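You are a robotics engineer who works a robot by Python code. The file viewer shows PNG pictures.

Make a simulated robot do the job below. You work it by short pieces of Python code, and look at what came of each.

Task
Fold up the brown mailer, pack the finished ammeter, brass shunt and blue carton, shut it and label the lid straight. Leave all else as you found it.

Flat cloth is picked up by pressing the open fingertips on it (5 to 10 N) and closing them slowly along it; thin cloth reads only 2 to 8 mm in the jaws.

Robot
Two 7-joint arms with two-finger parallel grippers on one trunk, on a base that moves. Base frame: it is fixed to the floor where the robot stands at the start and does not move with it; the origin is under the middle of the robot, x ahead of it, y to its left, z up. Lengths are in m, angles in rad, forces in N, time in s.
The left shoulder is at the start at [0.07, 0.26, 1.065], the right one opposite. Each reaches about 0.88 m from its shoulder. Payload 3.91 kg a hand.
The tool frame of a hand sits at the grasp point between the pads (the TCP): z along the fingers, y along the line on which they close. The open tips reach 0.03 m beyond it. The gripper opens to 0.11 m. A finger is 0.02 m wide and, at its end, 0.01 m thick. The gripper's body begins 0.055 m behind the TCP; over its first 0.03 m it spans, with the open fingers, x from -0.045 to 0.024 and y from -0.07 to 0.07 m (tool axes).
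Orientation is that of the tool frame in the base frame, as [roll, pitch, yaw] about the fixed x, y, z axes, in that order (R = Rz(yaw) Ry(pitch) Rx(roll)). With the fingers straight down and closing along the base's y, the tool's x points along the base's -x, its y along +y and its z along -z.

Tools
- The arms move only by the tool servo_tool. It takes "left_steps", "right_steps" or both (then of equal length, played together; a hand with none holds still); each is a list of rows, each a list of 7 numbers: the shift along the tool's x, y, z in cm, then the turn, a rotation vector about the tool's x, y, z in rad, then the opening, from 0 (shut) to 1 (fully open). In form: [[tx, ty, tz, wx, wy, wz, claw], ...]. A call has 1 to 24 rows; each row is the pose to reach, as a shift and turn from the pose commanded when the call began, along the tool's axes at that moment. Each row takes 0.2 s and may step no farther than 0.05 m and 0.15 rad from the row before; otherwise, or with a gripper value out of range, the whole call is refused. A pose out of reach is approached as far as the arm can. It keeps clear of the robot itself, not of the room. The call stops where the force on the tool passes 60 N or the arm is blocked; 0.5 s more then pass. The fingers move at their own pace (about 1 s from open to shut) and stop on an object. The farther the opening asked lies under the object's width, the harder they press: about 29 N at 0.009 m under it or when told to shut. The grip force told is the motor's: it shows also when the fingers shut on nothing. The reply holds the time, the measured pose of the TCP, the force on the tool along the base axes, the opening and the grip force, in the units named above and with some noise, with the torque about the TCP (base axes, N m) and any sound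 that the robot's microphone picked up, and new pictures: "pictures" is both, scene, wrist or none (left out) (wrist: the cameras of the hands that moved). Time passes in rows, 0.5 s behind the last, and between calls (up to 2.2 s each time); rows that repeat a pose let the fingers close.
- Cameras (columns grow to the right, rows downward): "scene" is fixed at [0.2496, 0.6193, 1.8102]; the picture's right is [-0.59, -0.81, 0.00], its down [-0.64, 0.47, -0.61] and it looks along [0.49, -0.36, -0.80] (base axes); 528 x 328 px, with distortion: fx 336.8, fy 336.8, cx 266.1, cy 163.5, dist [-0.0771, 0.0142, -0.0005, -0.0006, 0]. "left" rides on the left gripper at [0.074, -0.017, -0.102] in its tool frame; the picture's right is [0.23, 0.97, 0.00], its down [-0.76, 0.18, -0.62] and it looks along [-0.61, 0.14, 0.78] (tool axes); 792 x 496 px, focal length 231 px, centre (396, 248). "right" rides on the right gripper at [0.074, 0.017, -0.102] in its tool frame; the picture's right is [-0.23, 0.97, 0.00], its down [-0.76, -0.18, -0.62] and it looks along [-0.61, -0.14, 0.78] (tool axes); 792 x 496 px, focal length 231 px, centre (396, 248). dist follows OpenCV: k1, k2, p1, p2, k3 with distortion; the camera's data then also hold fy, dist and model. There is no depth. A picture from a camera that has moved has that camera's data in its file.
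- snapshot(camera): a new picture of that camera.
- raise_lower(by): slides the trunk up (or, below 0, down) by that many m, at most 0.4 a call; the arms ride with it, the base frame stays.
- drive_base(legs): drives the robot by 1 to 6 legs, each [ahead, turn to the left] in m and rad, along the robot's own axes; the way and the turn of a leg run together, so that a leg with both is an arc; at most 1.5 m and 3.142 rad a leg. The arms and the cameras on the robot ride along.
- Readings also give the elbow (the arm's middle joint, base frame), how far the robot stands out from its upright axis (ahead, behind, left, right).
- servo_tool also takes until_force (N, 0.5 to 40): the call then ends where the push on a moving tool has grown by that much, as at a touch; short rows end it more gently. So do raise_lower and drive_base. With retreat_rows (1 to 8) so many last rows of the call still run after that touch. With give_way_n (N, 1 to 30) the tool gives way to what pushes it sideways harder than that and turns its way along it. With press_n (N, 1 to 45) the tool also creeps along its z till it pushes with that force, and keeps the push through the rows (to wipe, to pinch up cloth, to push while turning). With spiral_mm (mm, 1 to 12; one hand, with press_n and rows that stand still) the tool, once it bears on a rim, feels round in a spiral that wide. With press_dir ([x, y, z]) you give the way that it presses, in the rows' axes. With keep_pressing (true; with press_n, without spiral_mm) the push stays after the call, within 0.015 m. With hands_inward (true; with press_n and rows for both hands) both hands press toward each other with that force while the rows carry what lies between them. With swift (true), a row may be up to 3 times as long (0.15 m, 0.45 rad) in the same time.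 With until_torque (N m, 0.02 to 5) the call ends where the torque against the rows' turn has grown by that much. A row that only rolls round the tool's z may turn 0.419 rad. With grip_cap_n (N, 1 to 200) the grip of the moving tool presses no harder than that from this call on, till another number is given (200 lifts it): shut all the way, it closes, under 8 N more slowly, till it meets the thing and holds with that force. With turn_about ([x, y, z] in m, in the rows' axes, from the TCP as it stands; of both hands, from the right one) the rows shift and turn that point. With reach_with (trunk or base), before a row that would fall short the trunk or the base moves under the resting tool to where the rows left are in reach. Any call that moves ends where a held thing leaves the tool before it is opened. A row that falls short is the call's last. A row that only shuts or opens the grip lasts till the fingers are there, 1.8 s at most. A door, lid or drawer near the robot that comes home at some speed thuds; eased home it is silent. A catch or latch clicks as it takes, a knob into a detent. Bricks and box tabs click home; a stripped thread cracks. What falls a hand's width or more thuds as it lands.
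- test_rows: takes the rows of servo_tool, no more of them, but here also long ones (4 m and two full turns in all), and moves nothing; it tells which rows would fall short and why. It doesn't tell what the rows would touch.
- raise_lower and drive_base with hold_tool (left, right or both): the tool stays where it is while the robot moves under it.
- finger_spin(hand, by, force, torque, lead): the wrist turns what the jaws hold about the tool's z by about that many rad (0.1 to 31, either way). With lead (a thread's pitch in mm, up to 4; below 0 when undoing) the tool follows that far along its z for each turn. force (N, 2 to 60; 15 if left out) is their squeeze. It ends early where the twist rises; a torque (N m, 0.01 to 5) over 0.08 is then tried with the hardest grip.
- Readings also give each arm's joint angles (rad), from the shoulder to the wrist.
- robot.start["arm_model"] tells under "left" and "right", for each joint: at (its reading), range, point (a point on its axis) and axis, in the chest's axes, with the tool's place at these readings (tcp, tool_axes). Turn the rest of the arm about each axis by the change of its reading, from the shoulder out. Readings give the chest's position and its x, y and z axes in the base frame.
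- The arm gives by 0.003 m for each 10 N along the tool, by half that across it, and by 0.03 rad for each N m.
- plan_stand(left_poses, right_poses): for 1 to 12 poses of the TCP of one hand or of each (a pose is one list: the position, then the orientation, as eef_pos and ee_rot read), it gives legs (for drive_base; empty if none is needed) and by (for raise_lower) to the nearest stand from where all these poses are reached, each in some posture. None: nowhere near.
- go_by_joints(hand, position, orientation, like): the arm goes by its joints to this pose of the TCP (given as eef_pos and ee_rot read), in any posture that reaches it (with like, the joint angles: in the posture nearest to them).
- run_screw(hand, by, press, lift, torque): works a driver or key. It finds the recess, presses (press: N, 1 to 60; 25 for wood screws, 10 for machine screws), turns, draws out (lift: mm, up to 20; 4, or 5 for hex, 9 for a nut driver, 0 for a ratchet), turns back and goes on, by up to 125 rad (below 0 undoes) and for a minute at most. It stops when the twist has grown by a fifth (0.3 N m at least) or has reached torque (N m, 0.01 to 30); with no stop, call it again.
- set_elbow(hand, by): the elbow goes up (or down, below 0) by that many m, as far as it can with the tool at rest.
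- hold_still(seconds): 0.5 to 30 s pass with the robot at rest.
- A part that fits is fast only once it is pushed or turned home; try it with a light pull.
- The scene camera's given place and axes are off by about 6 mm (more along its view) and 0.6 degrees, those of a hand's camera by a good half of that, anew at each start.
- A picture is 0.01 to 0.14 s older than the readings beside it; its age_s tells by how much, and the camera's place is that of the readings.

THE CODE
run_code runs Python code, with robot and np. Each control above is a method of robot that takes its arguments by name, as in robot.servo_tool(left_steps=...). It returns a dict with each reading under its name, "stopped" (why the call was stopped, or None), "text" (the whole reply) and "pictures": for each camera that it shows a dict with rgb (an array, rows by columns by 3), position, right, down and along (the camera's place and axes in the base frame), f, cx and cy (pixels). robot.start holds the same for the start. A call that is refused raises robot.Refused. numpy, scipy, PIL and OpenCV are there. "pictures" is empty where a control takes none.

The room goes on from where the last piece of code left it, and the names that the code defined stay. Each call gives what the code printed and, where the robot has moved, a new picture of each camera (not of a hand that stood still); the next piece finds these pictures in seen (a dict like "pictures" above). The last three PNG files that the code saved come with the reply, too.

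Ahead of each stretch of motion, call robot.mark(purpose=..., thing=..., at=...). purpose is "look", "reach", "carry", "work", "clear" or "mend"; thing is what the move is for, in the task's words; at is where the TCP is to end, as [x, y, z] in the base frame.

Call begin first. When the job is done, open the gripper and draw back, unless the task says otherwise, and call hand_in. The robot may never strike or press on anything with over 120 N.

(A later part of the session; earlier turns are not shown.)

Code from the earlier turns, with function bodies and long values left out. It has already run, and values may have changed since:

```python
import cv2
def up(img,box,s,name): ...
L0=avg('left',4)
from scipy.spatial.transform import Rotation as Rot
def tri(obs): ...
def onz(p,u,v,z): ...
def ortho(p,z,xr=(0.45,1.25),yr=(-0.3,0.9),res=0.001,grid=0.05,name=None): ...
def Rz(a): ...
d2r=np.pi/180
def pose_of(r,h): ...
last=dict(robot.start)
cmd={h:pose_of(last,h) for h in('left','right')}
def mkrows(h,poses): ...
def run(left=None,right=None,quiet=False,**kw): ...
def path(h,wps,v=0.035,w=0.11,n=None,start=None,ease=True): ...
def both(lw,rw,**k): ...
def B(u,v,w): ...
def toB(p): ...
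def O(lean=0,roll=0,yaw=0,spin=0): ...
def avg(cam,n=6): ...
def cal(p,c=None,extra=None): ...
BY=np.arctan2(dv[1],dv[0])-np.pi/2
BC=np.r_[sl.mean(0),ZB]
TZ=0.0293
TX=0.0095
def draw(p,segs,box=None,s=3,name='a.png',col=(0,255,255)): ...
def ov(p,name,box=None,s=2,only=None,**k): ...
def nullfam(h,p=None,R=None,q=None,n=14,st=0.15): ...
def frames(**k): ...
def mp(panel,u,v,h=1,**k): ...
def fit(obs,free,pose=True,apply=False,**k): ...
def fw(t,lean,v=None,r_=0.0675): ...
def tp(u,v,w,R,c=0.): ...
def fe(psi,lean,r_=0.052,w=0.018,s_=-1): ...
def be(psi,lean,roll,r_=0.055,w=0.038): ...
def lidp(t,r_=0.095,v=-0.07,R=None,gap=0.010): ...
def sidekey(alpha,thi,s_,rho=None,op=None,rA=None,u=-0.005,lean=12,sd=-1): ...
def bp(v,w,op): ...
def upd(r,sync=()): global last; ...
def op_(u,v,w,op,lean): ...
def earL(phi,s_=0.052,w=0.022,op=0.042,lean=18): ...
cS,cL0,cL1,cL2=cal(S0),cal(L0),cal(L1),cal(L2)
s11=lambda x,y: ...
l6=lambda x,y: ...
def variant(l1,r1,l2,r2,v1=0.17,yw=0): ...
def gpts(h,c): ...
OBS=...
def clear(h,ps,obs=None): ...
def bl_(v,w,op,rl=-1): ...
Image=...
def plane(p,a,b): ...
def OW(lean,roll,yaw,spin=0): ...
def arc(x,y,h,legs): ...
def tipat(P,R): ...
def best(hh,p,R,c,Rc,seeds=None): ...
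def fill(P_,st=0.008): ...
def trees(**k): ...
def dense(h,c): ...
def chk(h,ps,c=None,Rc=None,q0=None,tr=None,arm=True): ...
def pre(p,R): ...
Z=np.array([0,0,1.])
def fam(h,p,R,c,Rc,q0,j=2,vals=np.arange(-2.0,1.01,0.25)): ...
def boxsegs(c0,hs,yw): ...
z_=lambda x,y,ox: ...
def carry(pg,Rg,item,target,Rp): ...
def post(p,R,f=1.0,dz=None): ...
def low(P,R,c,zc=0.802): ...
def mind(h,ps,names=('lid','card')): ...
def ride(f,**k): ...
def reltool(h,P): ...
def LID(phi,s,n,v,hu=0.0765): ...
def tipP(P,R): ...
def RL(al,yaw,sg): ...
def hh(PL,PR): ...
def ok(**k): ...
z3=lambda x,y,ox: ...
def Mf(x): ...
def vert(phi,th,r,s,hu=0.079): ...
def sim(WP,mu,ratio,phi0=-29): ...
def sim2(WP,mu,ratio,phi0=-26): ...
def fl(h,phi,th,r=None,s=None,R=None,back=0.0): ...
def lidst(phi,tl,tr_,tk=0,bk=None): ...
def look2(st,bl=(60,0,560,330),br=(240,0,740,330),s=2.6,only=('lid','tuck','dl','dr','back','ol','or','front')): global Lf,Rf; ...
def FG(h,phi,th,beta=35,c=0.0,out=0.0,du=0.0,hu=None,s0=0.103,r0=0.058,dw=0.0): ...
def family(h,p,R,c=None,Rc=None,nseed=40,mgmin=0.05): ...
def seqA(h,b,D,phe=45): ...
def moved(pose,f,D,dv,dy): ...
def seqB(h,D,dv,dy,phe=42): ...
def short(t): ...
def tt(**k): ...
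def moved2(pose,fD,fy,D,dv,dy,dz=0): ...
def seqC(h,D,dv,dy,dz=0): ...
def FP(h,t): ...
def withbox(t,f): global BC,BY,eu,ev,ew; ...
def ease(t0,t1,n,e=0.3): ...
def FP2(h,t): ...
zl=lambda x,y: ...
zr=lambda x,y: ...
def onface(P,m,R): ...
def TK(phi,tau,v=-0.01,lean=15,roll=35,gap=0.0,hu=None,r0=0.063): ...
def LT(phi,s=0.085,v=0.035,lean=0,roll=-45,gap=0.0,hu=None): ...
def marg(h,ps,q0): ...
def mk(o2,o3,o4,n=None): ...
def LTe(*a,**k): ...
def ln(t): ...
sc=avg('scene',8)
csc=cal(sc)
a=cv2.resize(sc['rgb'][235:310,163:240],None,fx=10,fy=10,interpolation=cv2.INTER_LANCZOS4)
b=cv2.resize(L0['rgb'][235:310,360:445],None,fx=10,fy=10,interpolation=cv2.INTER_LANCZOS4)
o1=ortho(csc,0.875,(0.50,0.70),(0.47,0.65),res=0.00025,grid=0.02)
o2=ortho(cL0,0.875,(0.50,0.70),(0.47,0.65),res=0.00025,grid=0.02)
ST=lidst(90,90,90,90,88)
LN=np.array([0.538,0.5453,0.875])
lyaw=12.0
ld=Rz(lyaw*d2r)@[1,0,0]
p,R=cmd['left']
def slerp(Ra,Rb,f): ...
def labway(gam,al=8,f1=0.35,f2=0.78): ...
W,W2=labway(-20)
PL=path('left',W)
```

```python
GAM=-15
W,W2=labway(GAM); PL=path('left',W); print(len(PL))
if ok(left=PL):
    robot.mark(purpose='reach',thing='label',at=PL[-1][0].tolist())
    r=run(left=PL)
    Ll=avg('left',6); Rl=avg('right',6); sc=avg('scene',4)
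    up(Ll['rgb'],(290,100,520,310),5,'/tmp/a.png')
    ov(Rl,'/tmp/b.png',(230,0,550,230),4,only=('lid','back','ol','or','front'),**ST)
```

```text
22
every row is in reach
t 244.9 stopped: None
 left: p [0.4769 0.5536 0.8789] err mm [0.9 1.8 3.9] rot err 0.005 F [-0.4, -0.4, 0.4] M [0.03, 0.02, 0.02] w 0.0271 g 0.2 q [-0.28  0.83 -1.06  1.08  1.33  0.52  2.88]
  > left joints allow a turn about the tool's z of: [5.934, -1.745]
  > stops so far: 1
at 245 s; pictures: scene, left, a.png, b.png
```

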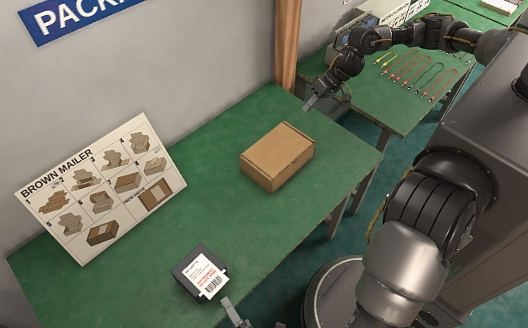

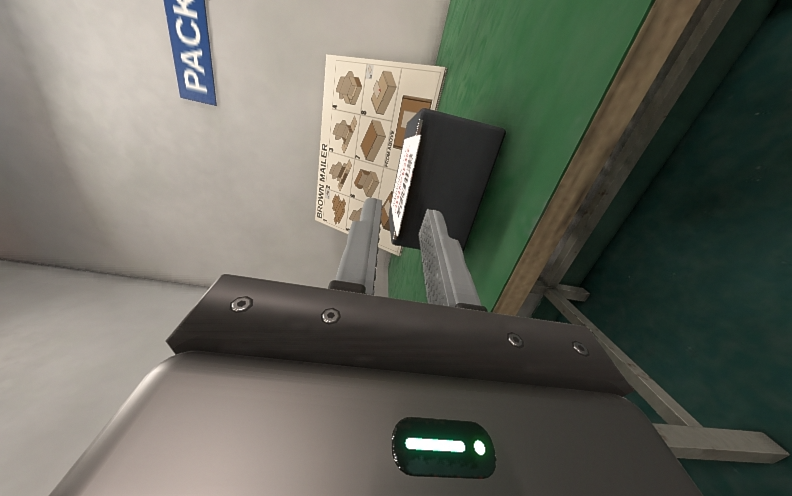

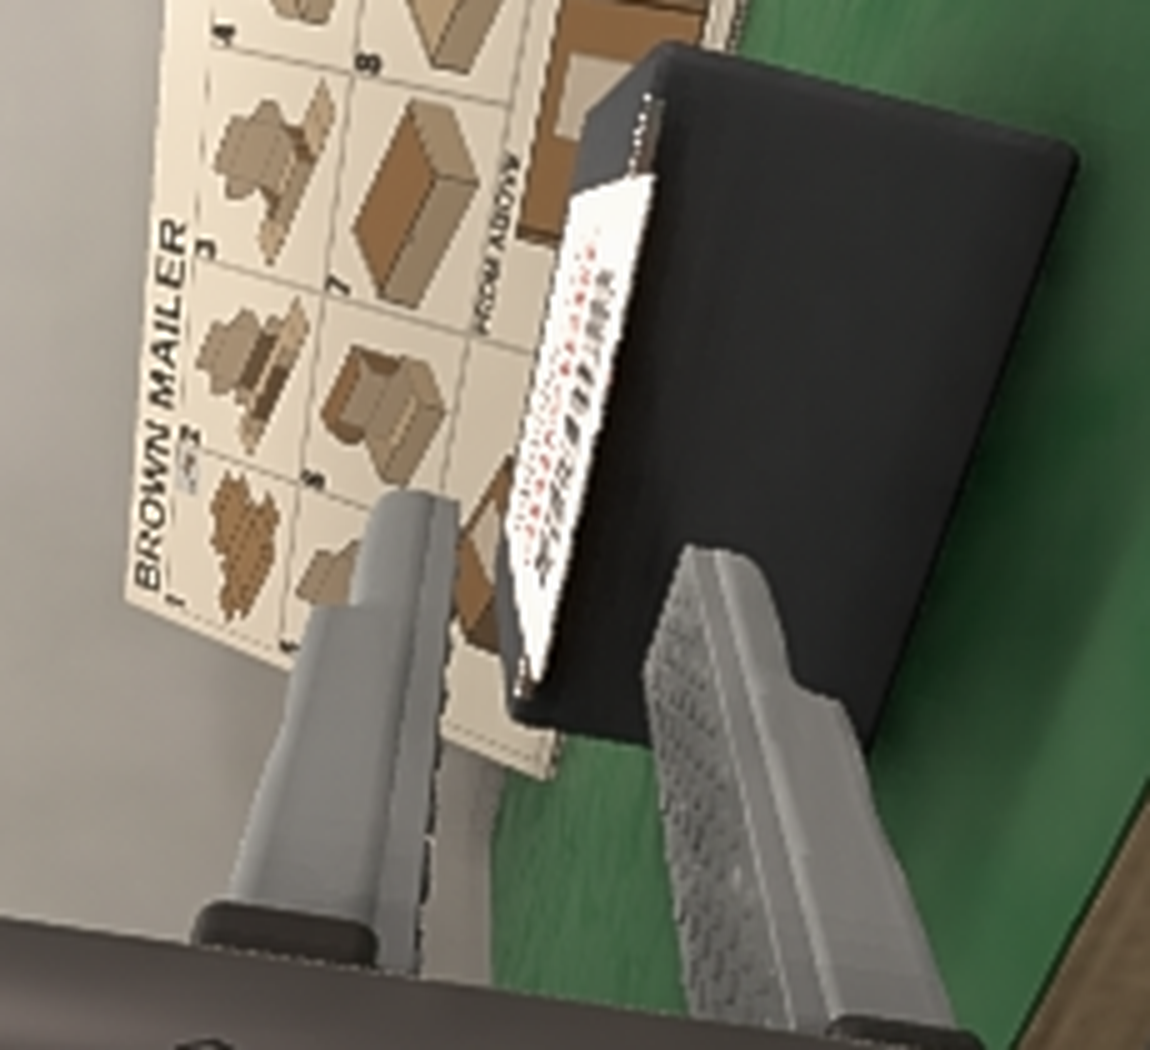

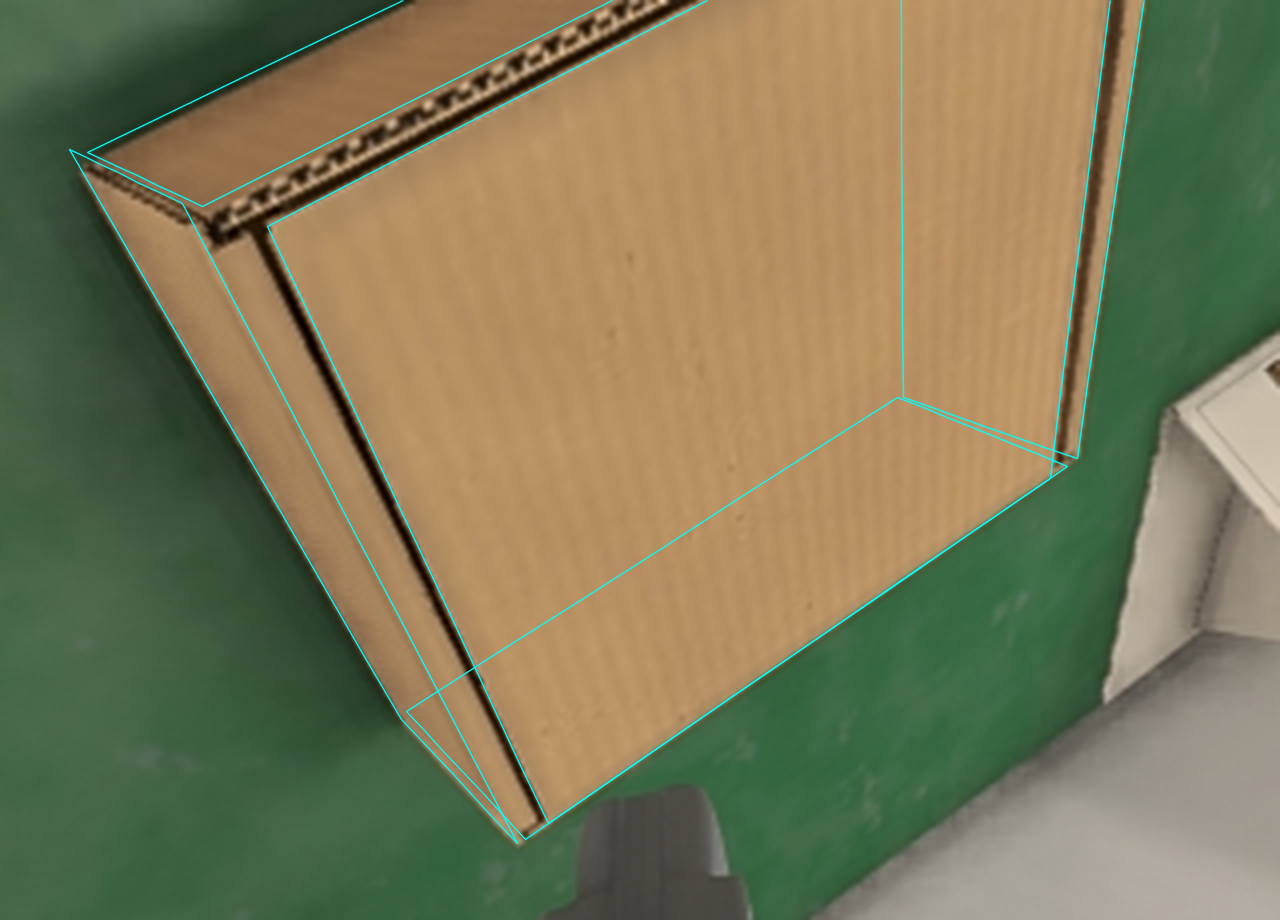

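```python
c=cal(Ll); LC=[]
for a_,b_ in (((421,135),(229.5,279)),((398.2,236.4),(209.7,300.1)),((391.4,205),(181.6,272.1)),((404.2,139.6),(201.6,252.7))):
    X,e_=tri([(c,*a_),(csc,*b_)]); LC.append(X); print(X,e_)
LC=np.array(LC); print(np.degrees(np.arctan2(*(LC[2]+LC[3]-LC[0]-LC[1])[[1,0]])))
print('bar',tri([(c,290+655/5,100+95/5),(csc,163+632/10,235+357/10)]))
p,R=pose_of(last,'left'); o=last['left_width']/2
segs=[np.array([p+R@[x,s*o,z] for x,z in((TX,0),(TX,TZ),(-TX,TZ),(-TX,0))]) for s in(1,-1)]+[LC[[0,1,2,3,0]]]
draw(Ll,segs,(340,110,480,270),7,'/tmp/a.png')
```

```text
[0.5472 0.5086 0.8736] [0.0007, 0.0007]
[0.5309 0.5827 0.8733] [0.0, 0.0]
[0.6429 0.6071 0.8745] [0.0008, 0.0008]
[0.6593 0.5322 0.8752] [0.0012, 0.0012]
12.082349549471518
bar (array([0.5729, 0.5022, 0.8729]), [0.0, 0.0])
at 245 s; pictures: a.png
```

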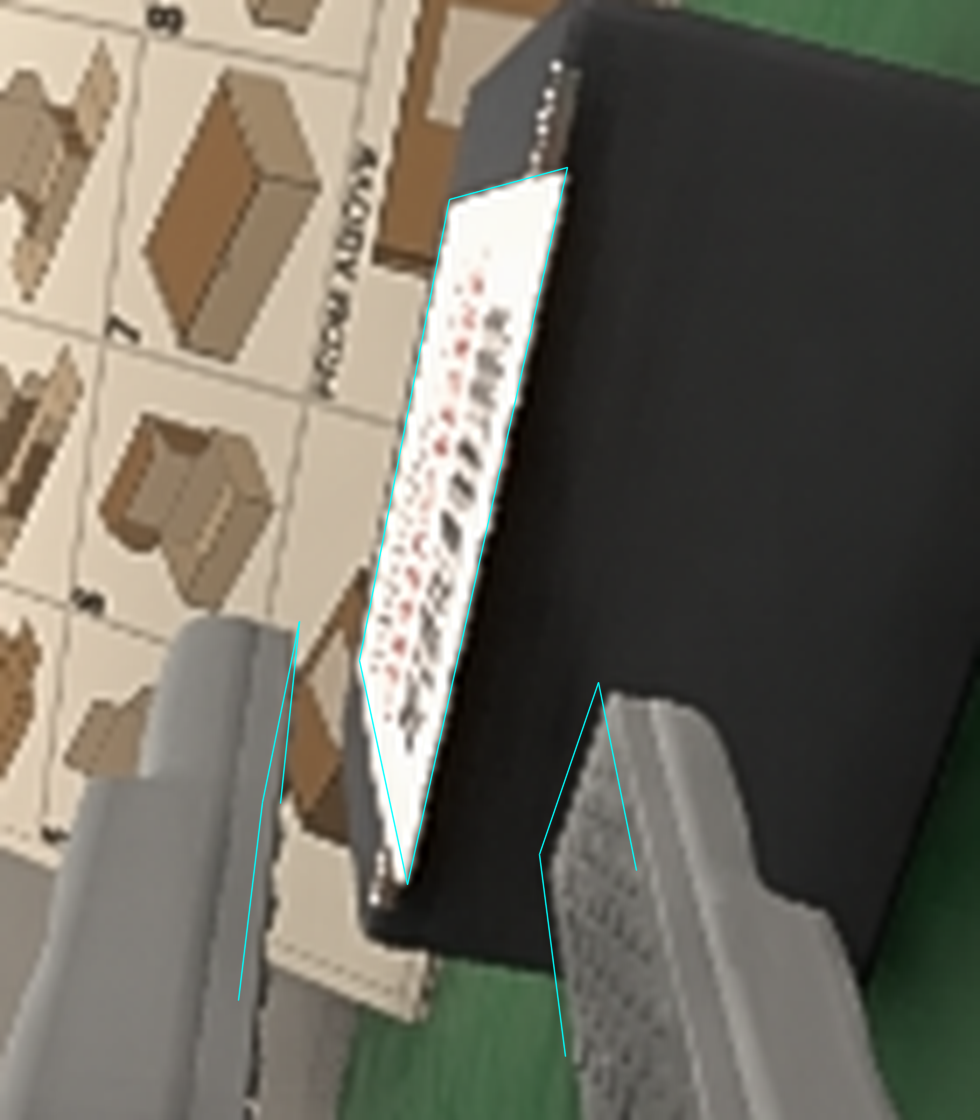

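```python
LN=np.array([0.539,0.5457,0.874]); el=pose_of(last,'left')[0]-cmd['left'][0]
Rg=cmd['left'][1]; pg=tipP(LN+0.0135*ld,Rg); zt=Rg[:,2]
PL=[(pg-el-d*zt,Rg,c) for d,c in((0.036,0.22),(0.024,0.19),(0.012,0.16),(0.004,0.14),(0,0.12),(0,0.12))]
if ok(left=PL):
    robot.mark(purpose='reach',thing='label',at=pg.tolist())
    r=run(left=PL); pm,Rm=pose_of(last,'left'); print((pm-pg)*1e3)
    if not r['stopped'] and np.abs(pm-pg).max()<0.003:
        r=run(left=[(pg-el+[0,0,np.clip(pg[2]-pm[2],-0.002,0.002)],Rg,0.0)])
    Ll=avg('left',3); up(Ll['rgb'],(290,80,520,310),4,'/tmp/a.png')
```

```text
every row is in reach
t 246.8 stopped: None
 left: p [0.5223 0.5491 0.8753] err mm [0.2 0.9 5.2] rot err 0.005 F [-0.6, 0.0, -0.1] M [0.01, -0.01, -0.01] w 0.013 g 0.1 q [-0.24  0.8  -0.95  1.12  1.15  0.54  2.78]
  > left joints allow a turn about the tool's z of: [5.934, -1.745]
  > stops so far: 1
[-0.6451 -0.9403  1.3   ]
t 247.4 stopped: None
 left: p [0.5224 0.5492 0.8757] err mm [0.3 1.  6.9] rot err 0.007 F [-0.7, 0.1, 4.7] M [-0.08, -0.22, 0.01] w 0.0 g 29.4 q [-0.24  0.8  -0.95  1.12  1.15  0.54  2.77]
  > left joints allow a turn about the tool's z of: [5.934, -1.745]
  > stops so far: 1
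at 247 s; pictures: scene, left, a.png
```

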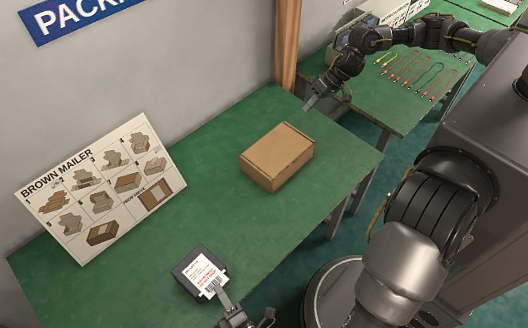

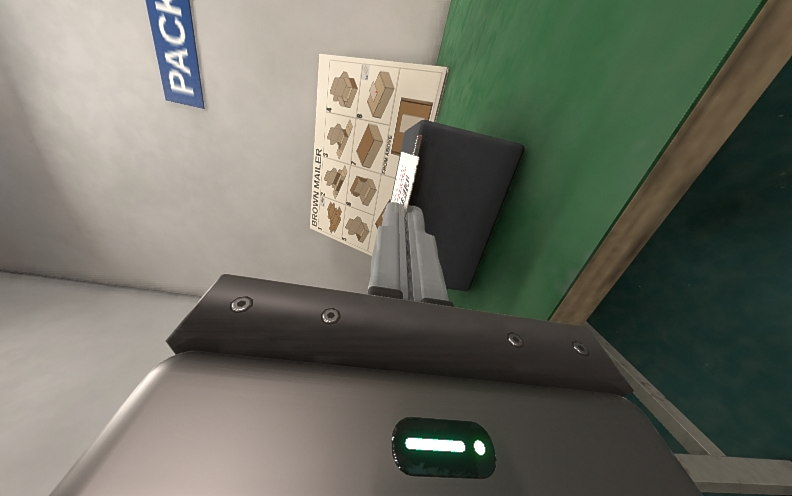

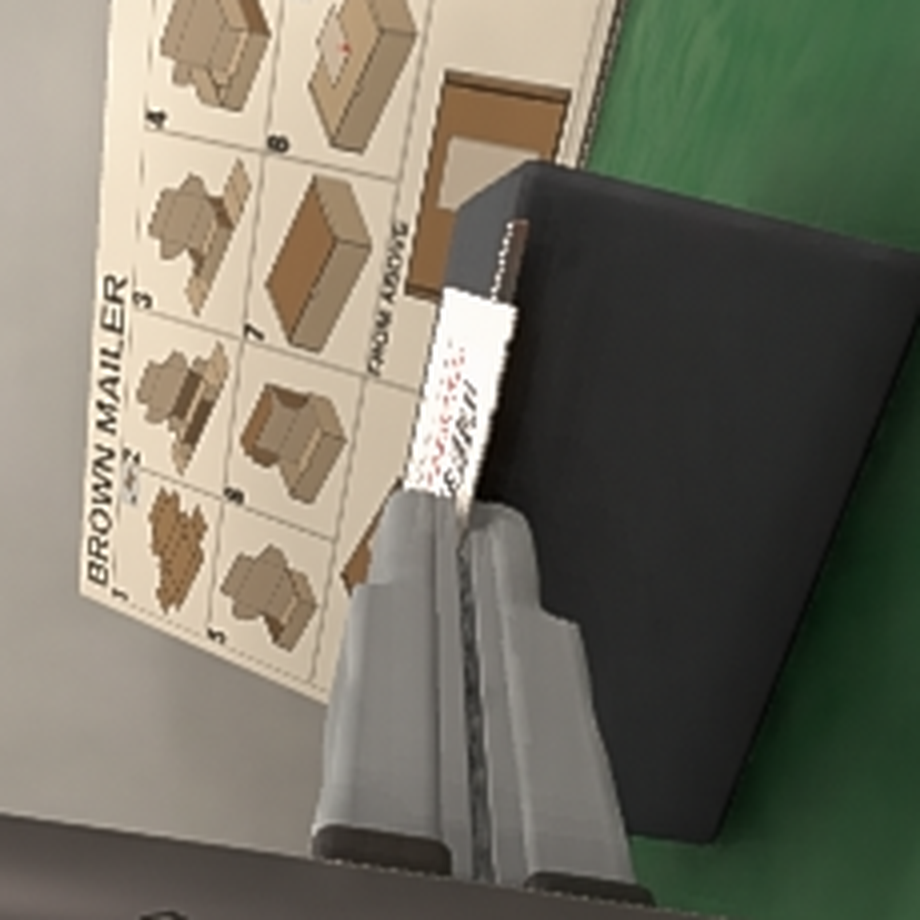

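```python
pg_m,Rg_m=pose_of(last,'left'); p,R=cmd['left']
PL=[(p-d*ld+z*Z,R,0.0) for d,z in((0.002,0.002),(0.006,0.004),(0.011,0.007),(0.016,0.011),(0.02,0.016))]
robot.mark(purpose='work',thing='label',at=PL[-1][0].tolist())
r=run(left=PL,until_force=12)
Ll=avg('left',3); up(Ll['rgb'],(290,80,520,310),4,'/tmp/a.png'); sc=avg('scene',3); up(sc['rgb'],(160,230,260,328),8,'/tmp/b.png')
```

```text
t 249.0 stopped: None
 left: p [0.5026 0.5454 0.8902] err mm [0.1 1.3 5.4] rot err 0.009 F [0.6, 0.4, -0.2] M [-0.02, 0.01, 0.02] w 0.0 g 28.8 q [-0.33  0.85 -0.89  1.25  1.13  0.53  2.7 ]
  > left joints allow a turn about the tool's z of: [5.76, -1.745]
  > stops so far: 1
at 249 s; pictures: scene, left, a.png, b.png
```

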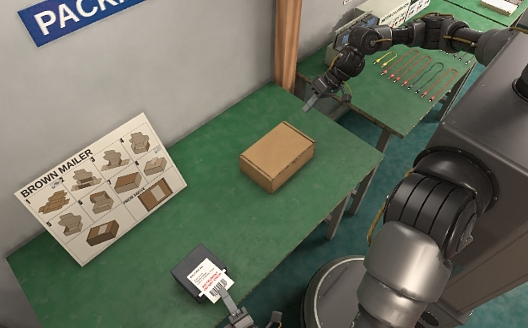

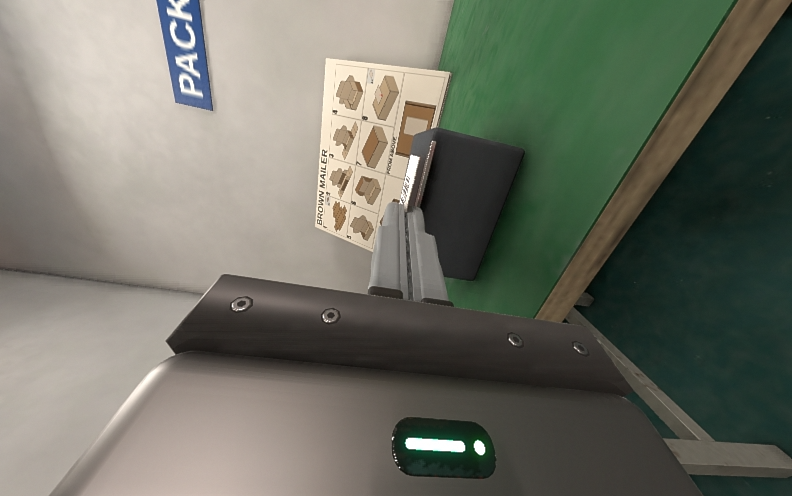

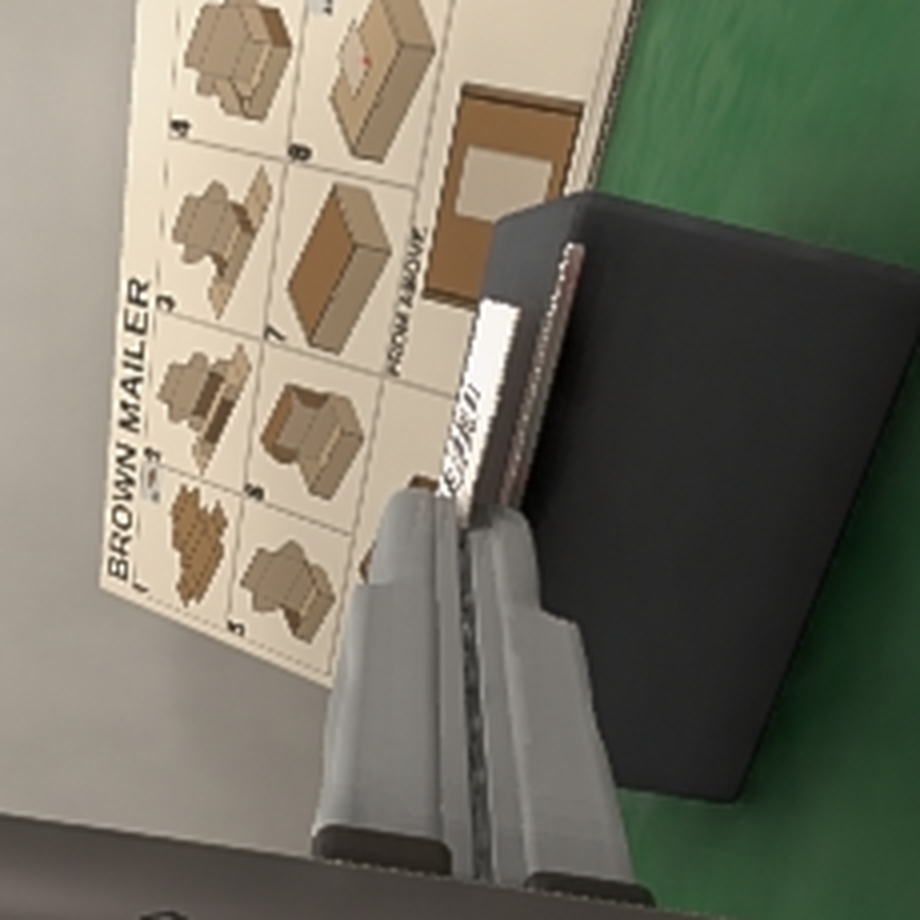

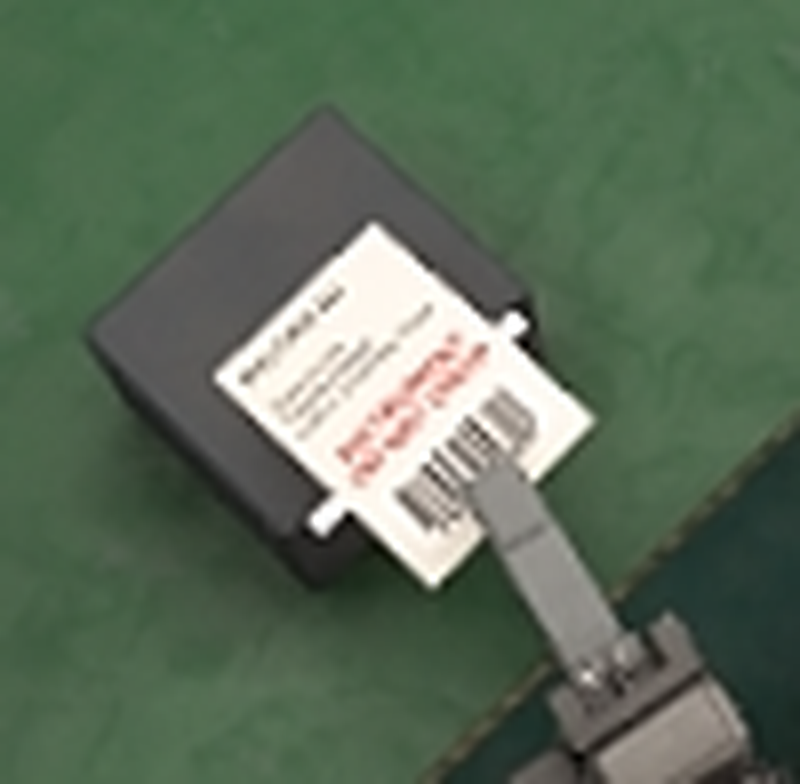

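```python
offL=Rg_m.T@(LN+[0,0,0.0015]-pg_m); Qg=Rz(-lyaw*d2r)@Rg
def LAB(u,v,w,al=0,dy=0,c=0.0):
    "left pose with the label's held edge centre at box (u,v,w), pitched down by al"
    R=Rz(BY+dy*d2r)@Rot.from_rotvec([0,al*d2r,0]).as_matrix()@Qg; return (B(u,v,w)-R@offL,R,c)
p,R=cmd['left']; H0=LAB(-0.06,-0.012,0.195,0)
lw=[(p+[-0.005,0,0.05],R,0),(p+[0.03,-0.06,0.105],R,0),(np.array([0.655,0.27,1.005]),H0[1],0),H0]
Rv=O(4,36); Rview=(B(-0.005,-0.15,0.195),Rv,0.0)
a=both(lw,[Rview]); print(len(a['left']),hh(a['left'],a['right'])[-3:])
print(tt(left=lw+[LAB(-0.056,-0.019,0.13,5),LAB(-0.056,-0.019,0.103,8)],right=[Rview]*6))
if ok(**a):
    robot.mark(purpose='carry',thing='label',at=H0[0].tolist())
    r=run(**a)
```

```text
20 [0.146 0.127 0.108]
OK
every row is in reach
t 253.4 stopped: None
 left: p [0.7551 0.097  0.9992] err mm [1.1 0.2 1.7] rot err 0.011 F [0.0, 0.1, -0.5] M [0.01, -0.02, 0.01] w 0.0 g 29.1 q [ 0.13  0.09 -1.12  1.61  0.86 -0.13  1.66]
 right: p [ 0.8474 -0.0339  0.9974] err mm [-0.8  0.1  0.1] rot err 0.005 F [0.1, -0.4, 0.1] M [0.0, 0.01, -0.03] w 0.0 g 22.3 q [ 1.11  0.61 -1.35  1.44 -0.99  0.06  2.28]
  > left joints allow a turn about the tool's z of: [4.887, -1.571]
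  > right joints allow a turn about the tool's z of: [0.873, -5.76]
  > stops so far: 1
at 253 s; pictures: scene, right, left
```

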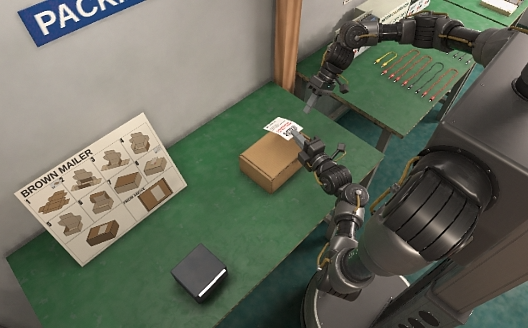

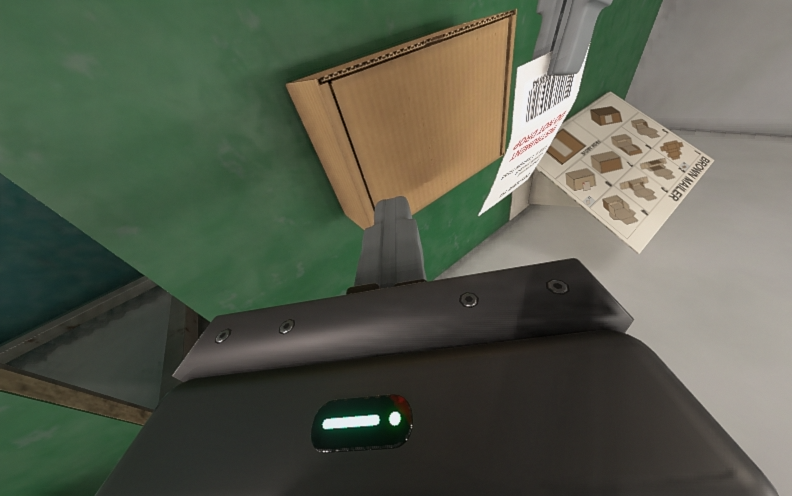

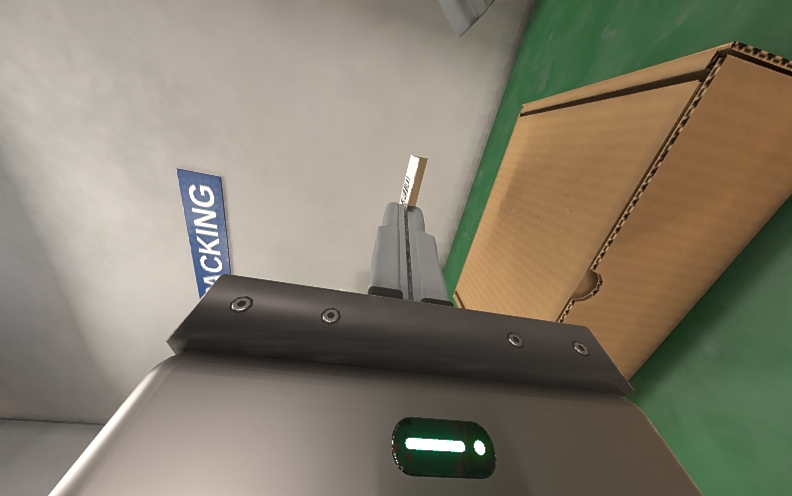

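```python
Rl=avg('right',8); Ll=avg('left',6); sc=avg('scene',8)
up(Rl['rgb'],(460,30,610,230),6,'/tmp/a.png'); up(sc['rgb'],(230,105,330,200),11,'/tmp/b.png'); up(Rl['rgb'],(275,0,535,240),5,'/tmp/c.png')
```

```text
at 253 s; pictures: a.png, b.png, c.png
```

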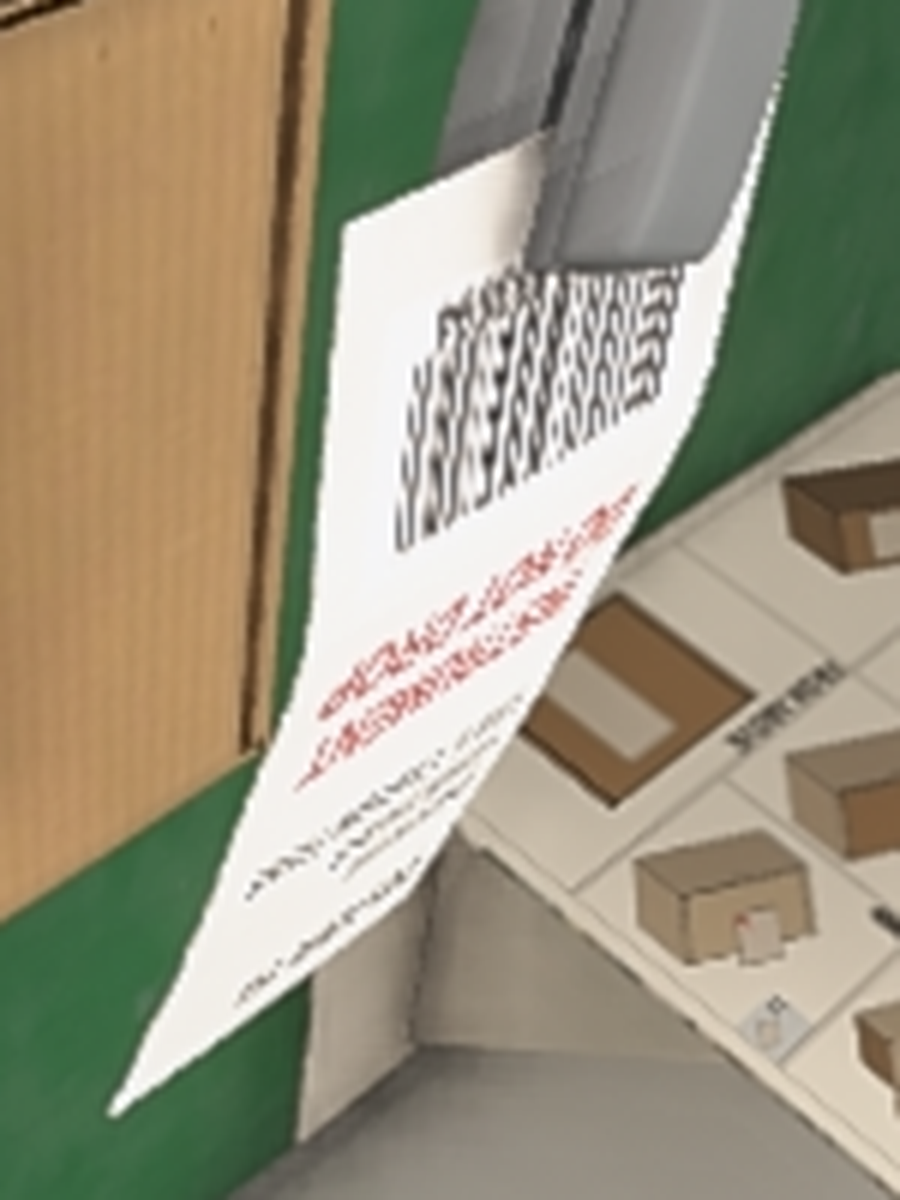

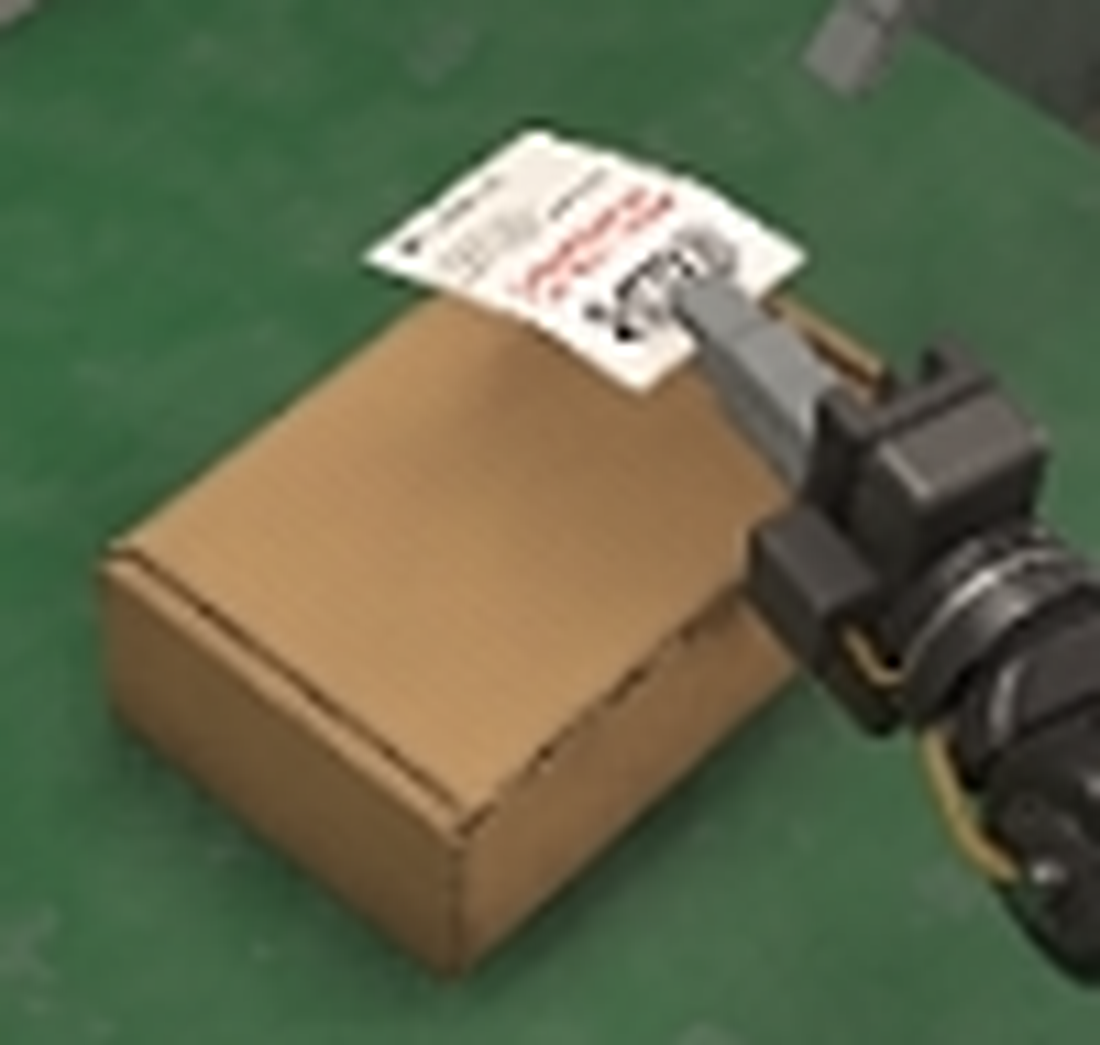

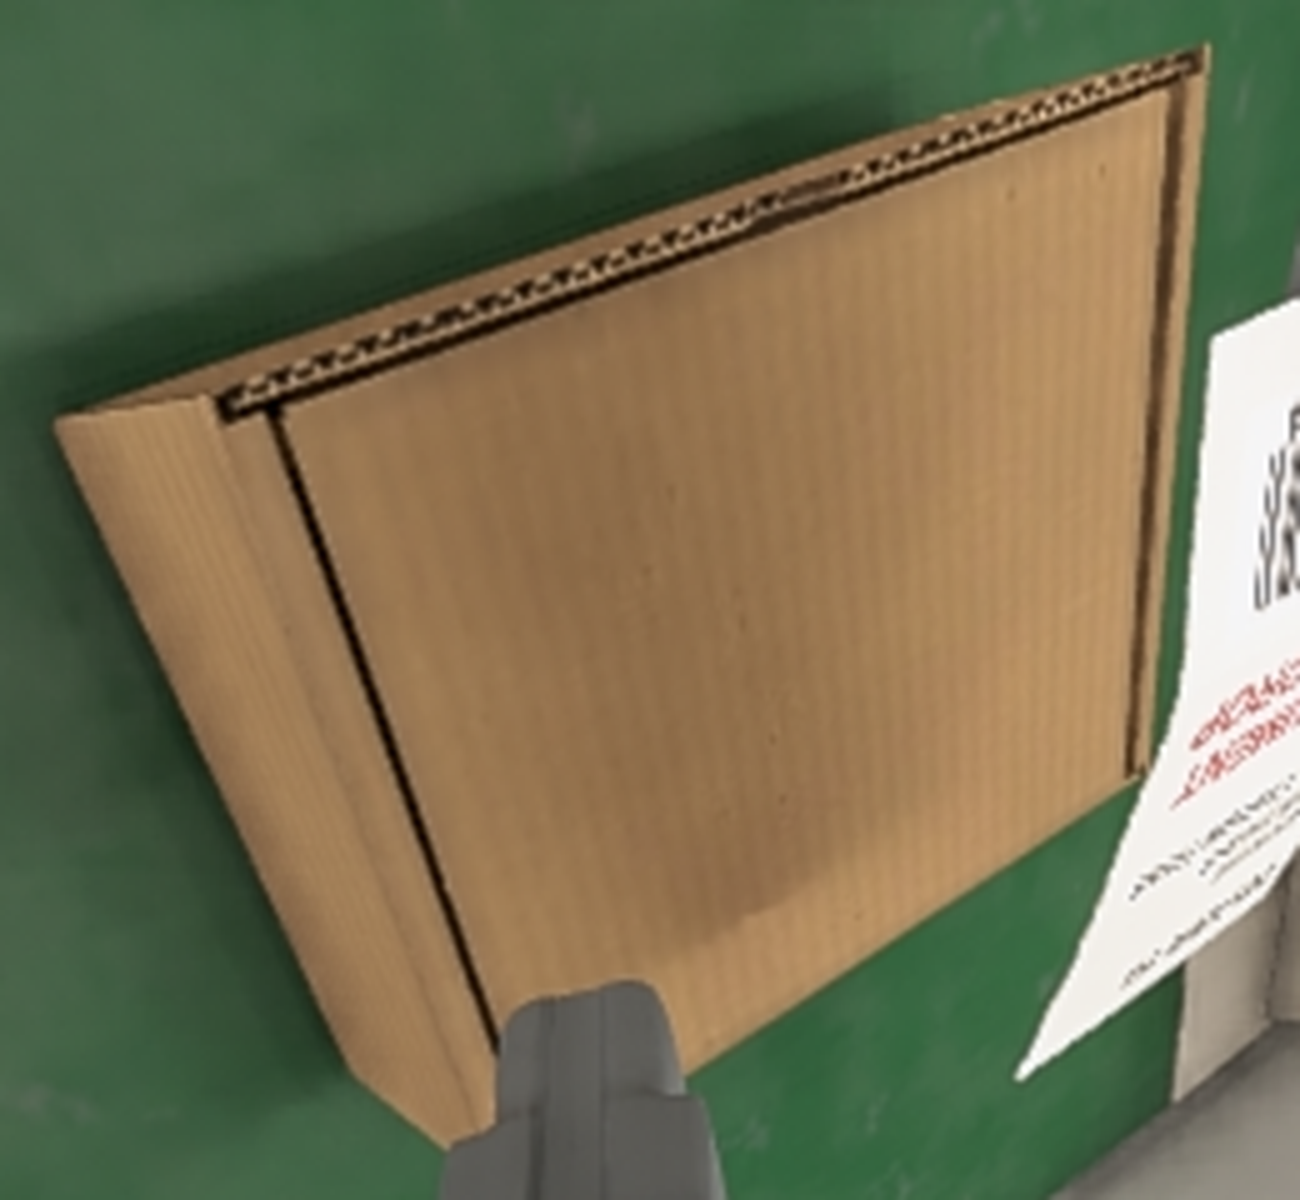

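```python
cr_,cl_,csc=cal(Rl),cal(Ll),cal(sc)
P_={}
for n,o in {'nr':[(cr_,460+343/6,30+224/6),(csc,230+808/11,105+256/11)],'fr':[(cr_,460+110/6,30+1115/6),(csc,230+533/11,105+128/11)],'fl':[(cr_,460+412/6,30+895/6),(csc,230+362/11,105+259/11)],
 'nr2':[(cr_,460+343/6,30+224/6),(cl_,412,155.5)],'fr2':[(cr_,460+110/6,30+1115/6),(cl_,427.8,158.3)],
 'lidFR':[(cr_,275+280/5,412/5),(cl_,699,80.5)],'lidFL':[(cr_,275+1168/5,90/5),(csc,230+468/11,105+805/11)],'lidRL':[(cr_,275+1124/5,782/5),(csc,230+135/11,105+545/11)]}.items():
    X,e_=tri(o); P_[n]=X; print(n,(toB(X)*1e3).round(1),e_)
print('nl',(toB(onz(csc,230+643/11,105+393/11,P_['nr'][2]))*1e3).round(1))
for w_ in (0.084,0.086):
    Q=[toB(onz(cr_,275+x/5,y/5,BC[2]+w_)) for x,y in((280,412),(1168,90),(1124,782),(502,1040),(690,1072))]; print(np.round(np.array(Q)*1e3,1).tolist())
    print('yaw front',np.degrees(np.arctan2(-(Q[1]-Q[0])[0],(Q[1]-Q[0])[1])),'left',np.degrees(np.arctan2(*(Q[2]-Q[1])[[1,0]])),'right',np.degrees(np.arctan2(*(Q[3]-Q[0])[[1,0]])))
pm,Rm=pose_of(last,'left'); print('held edge',toB(pm+Rm@offL)*1e3,'label dir',np.degrees(np.arctan2(*(Rz(-BY)@Rm@Qg.T@[1,0,0])[[1,0]])))
up(Ll['rgb'],(385,140,445,215),14,'/tmp/a.png')
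```

```text
nr [-59.1 -49.7 196.5] [0.0002, 0.0002]
fr [ 49.5 -49.5 173.3] [0.0009, 0.0009]
fl [ 50.4  28.1 172.9] [0.0005, 0.0005]
nr2 [-59.1 -50.5 198.4] [0.0011, 0.0011]
fr2 [ 49.5 -48.9 171.4] [0.0008, 0.0008]
lidFR [ -71.4 -106.1   83.3] [0.0001, 0.0001]
lidFL [-71.2 107.9  83.8] [0.001, 0.001]
lidRL [ 74.7 107.6  84.7] [0.0005, 0.0005]
nl [-59.1  25.5 196.5]
[[-71.4, -106.3, 84.0], [-72.2, 106.9, 84.0], [76.0, 109.0, 84.0], [42.3, -105.2, 84.0], [78.1, -60.1, 84.0]]
yaw front 0.2179836116295075 left 0.8227645320205776 right 0.5514182386219938
[[-71.5, -107.1, 86.0], [-72.3, 103.9, 86.0], [74.4, 106.0, 86.0], [41.0, -106.1, 86.0], [76.4, -61.4, 86.0]]
yaw front 0.21798361162950491 left 0.8227645320206058 right 0.5514182386219955
held edge [-58.8302 -11.8556 196.6844] label dir 0.41617666528761554
at 253 s; pictures: a.png
```

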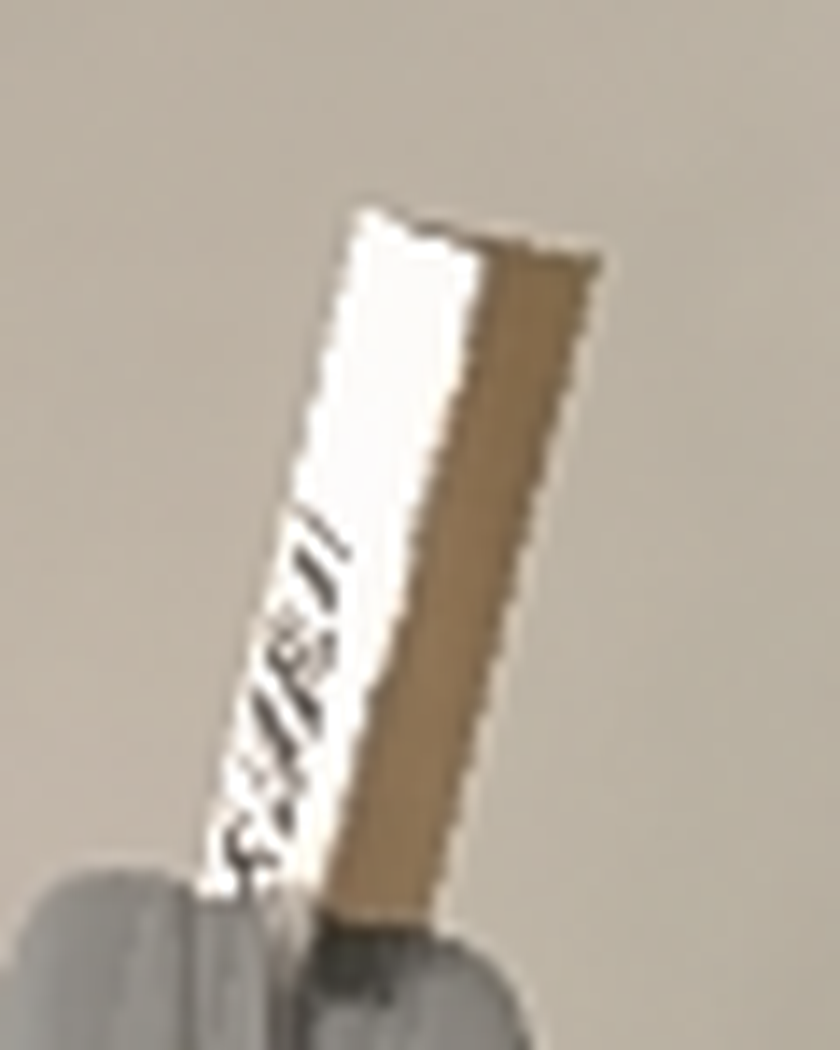

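```python
el=pose_of(last,'left')[0]-cmd['left'][0]; WL=0.084; VL=-0.018
def LABe(*a,**k): p,R,c=LAB(*a,**k); return (p-el,R,c)
def RP(u,w,lean=8,roll=0,yaw=0,c=0.25,v=VL):
    R=O(lean,roll,yaw); X=np.array([(x,s*(c*0.055+y),TZ) for x in(-TX,TX) for y in(0,0.01) for s in(1,-1)])@R.T
    p=tipP(B(u,v,w),R); return (p+[0,0,B(0,0,w)[2]-(p[2]+X[:,2].min())],R,c)
lw=[LABe(-0.051,VL,0.135,2),LABe(-0.0495,VL,0.117,5),LABe(-0.052,VL,0.107,10),LABe(-0.0545,VL,0.101,14)]
for l_,y_ in ((8,0),(14,0),(14,15),(20,0),(8,-15),(14,-15)):
    rw=[RP(0.04,0.15,l_,12,y_),RP(0.042,0.115,l_,0,y_),RP(0.042,WL,l_,0,y_),RP(0.042,WL,l_,0,y_)]
    stop=LAB(-0.095,VL,0.055,14)
    print(l_,y_,tt(left=lw+[LAB(-0.10,VL,0.11,14),stop,stop,stop],right=rw+[rw[-1],rw[-1],RP(0,WL,l_,0,y_),RP(-0.05,WL,l_,0,y_)]),hh([lw[-1],stop],[rw[-1],RP(-0.05,WL,l_,0,y_)]))
```

```text
8 0 OK [0.03  0.028]
14 0 OK [0.016 0.029]
14 15 OK [0.019 0.026]
20 0 OK [0.01  0.022]
8 -15 OK [0.035 0.028]
14 -15 OK [0.022 0.028]
at 253 s; pictures: scene
```

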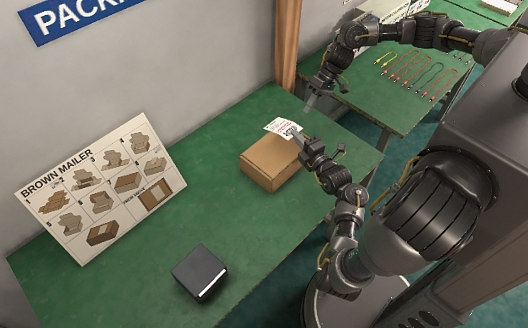

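```python
PL=path('left',[LABe(-0.0495,VL,0.123,4,0.0)],v=0.025)
robot.mark(purpose='carry',thing='label',at=PL[-1][0].tolist())
r=run(left=PL)
Rl=avg('right',6); Ll=avg('left',4); sc=avg('scene',6)
tgt=[np.array([B(0.001+su*0.057,VL+sv*0.038,WL) for su,sv in((-1,-1),(1,-1),(1,1),(-1,1),(-1,-1))])]
draw(Rl,tgt,(320,10,540,230),5,'/tmp/a.png'); draw(sc,tgt,(230,105,330,200),11,'/tmp/b.png')
pm,Rm=pose_of(last,'left'); print('held edge',toB(pm+Rm@offL)*1e3,'label dir',np.degrees(np.arctan2(*(Rz(-BY)@Rm@Qg.T@[1,0,0])[[1,0]])))
```

```text
t 254.8 stopped: None
 left: p [0.7645 0.0951 0.9261] err mm [0.2 2.7 1.2] rot err 0.006 F [0.3, 0.7, 0.0] M [0.0, -0.01, 0.01] w 0.0 g 29.3 q [ 0.14  0.04 -1.09  1.35  0.8  -0.04  1.83]
  > left joints allow a turn about the tool's z of: [5.411, -1.396]
  > stops so far: 1
held edge [-49.9954 -15.429  122.439 ] label dir 0.05479742464387051
at 255 s; pictures: scene, left, a.png, b.png
```

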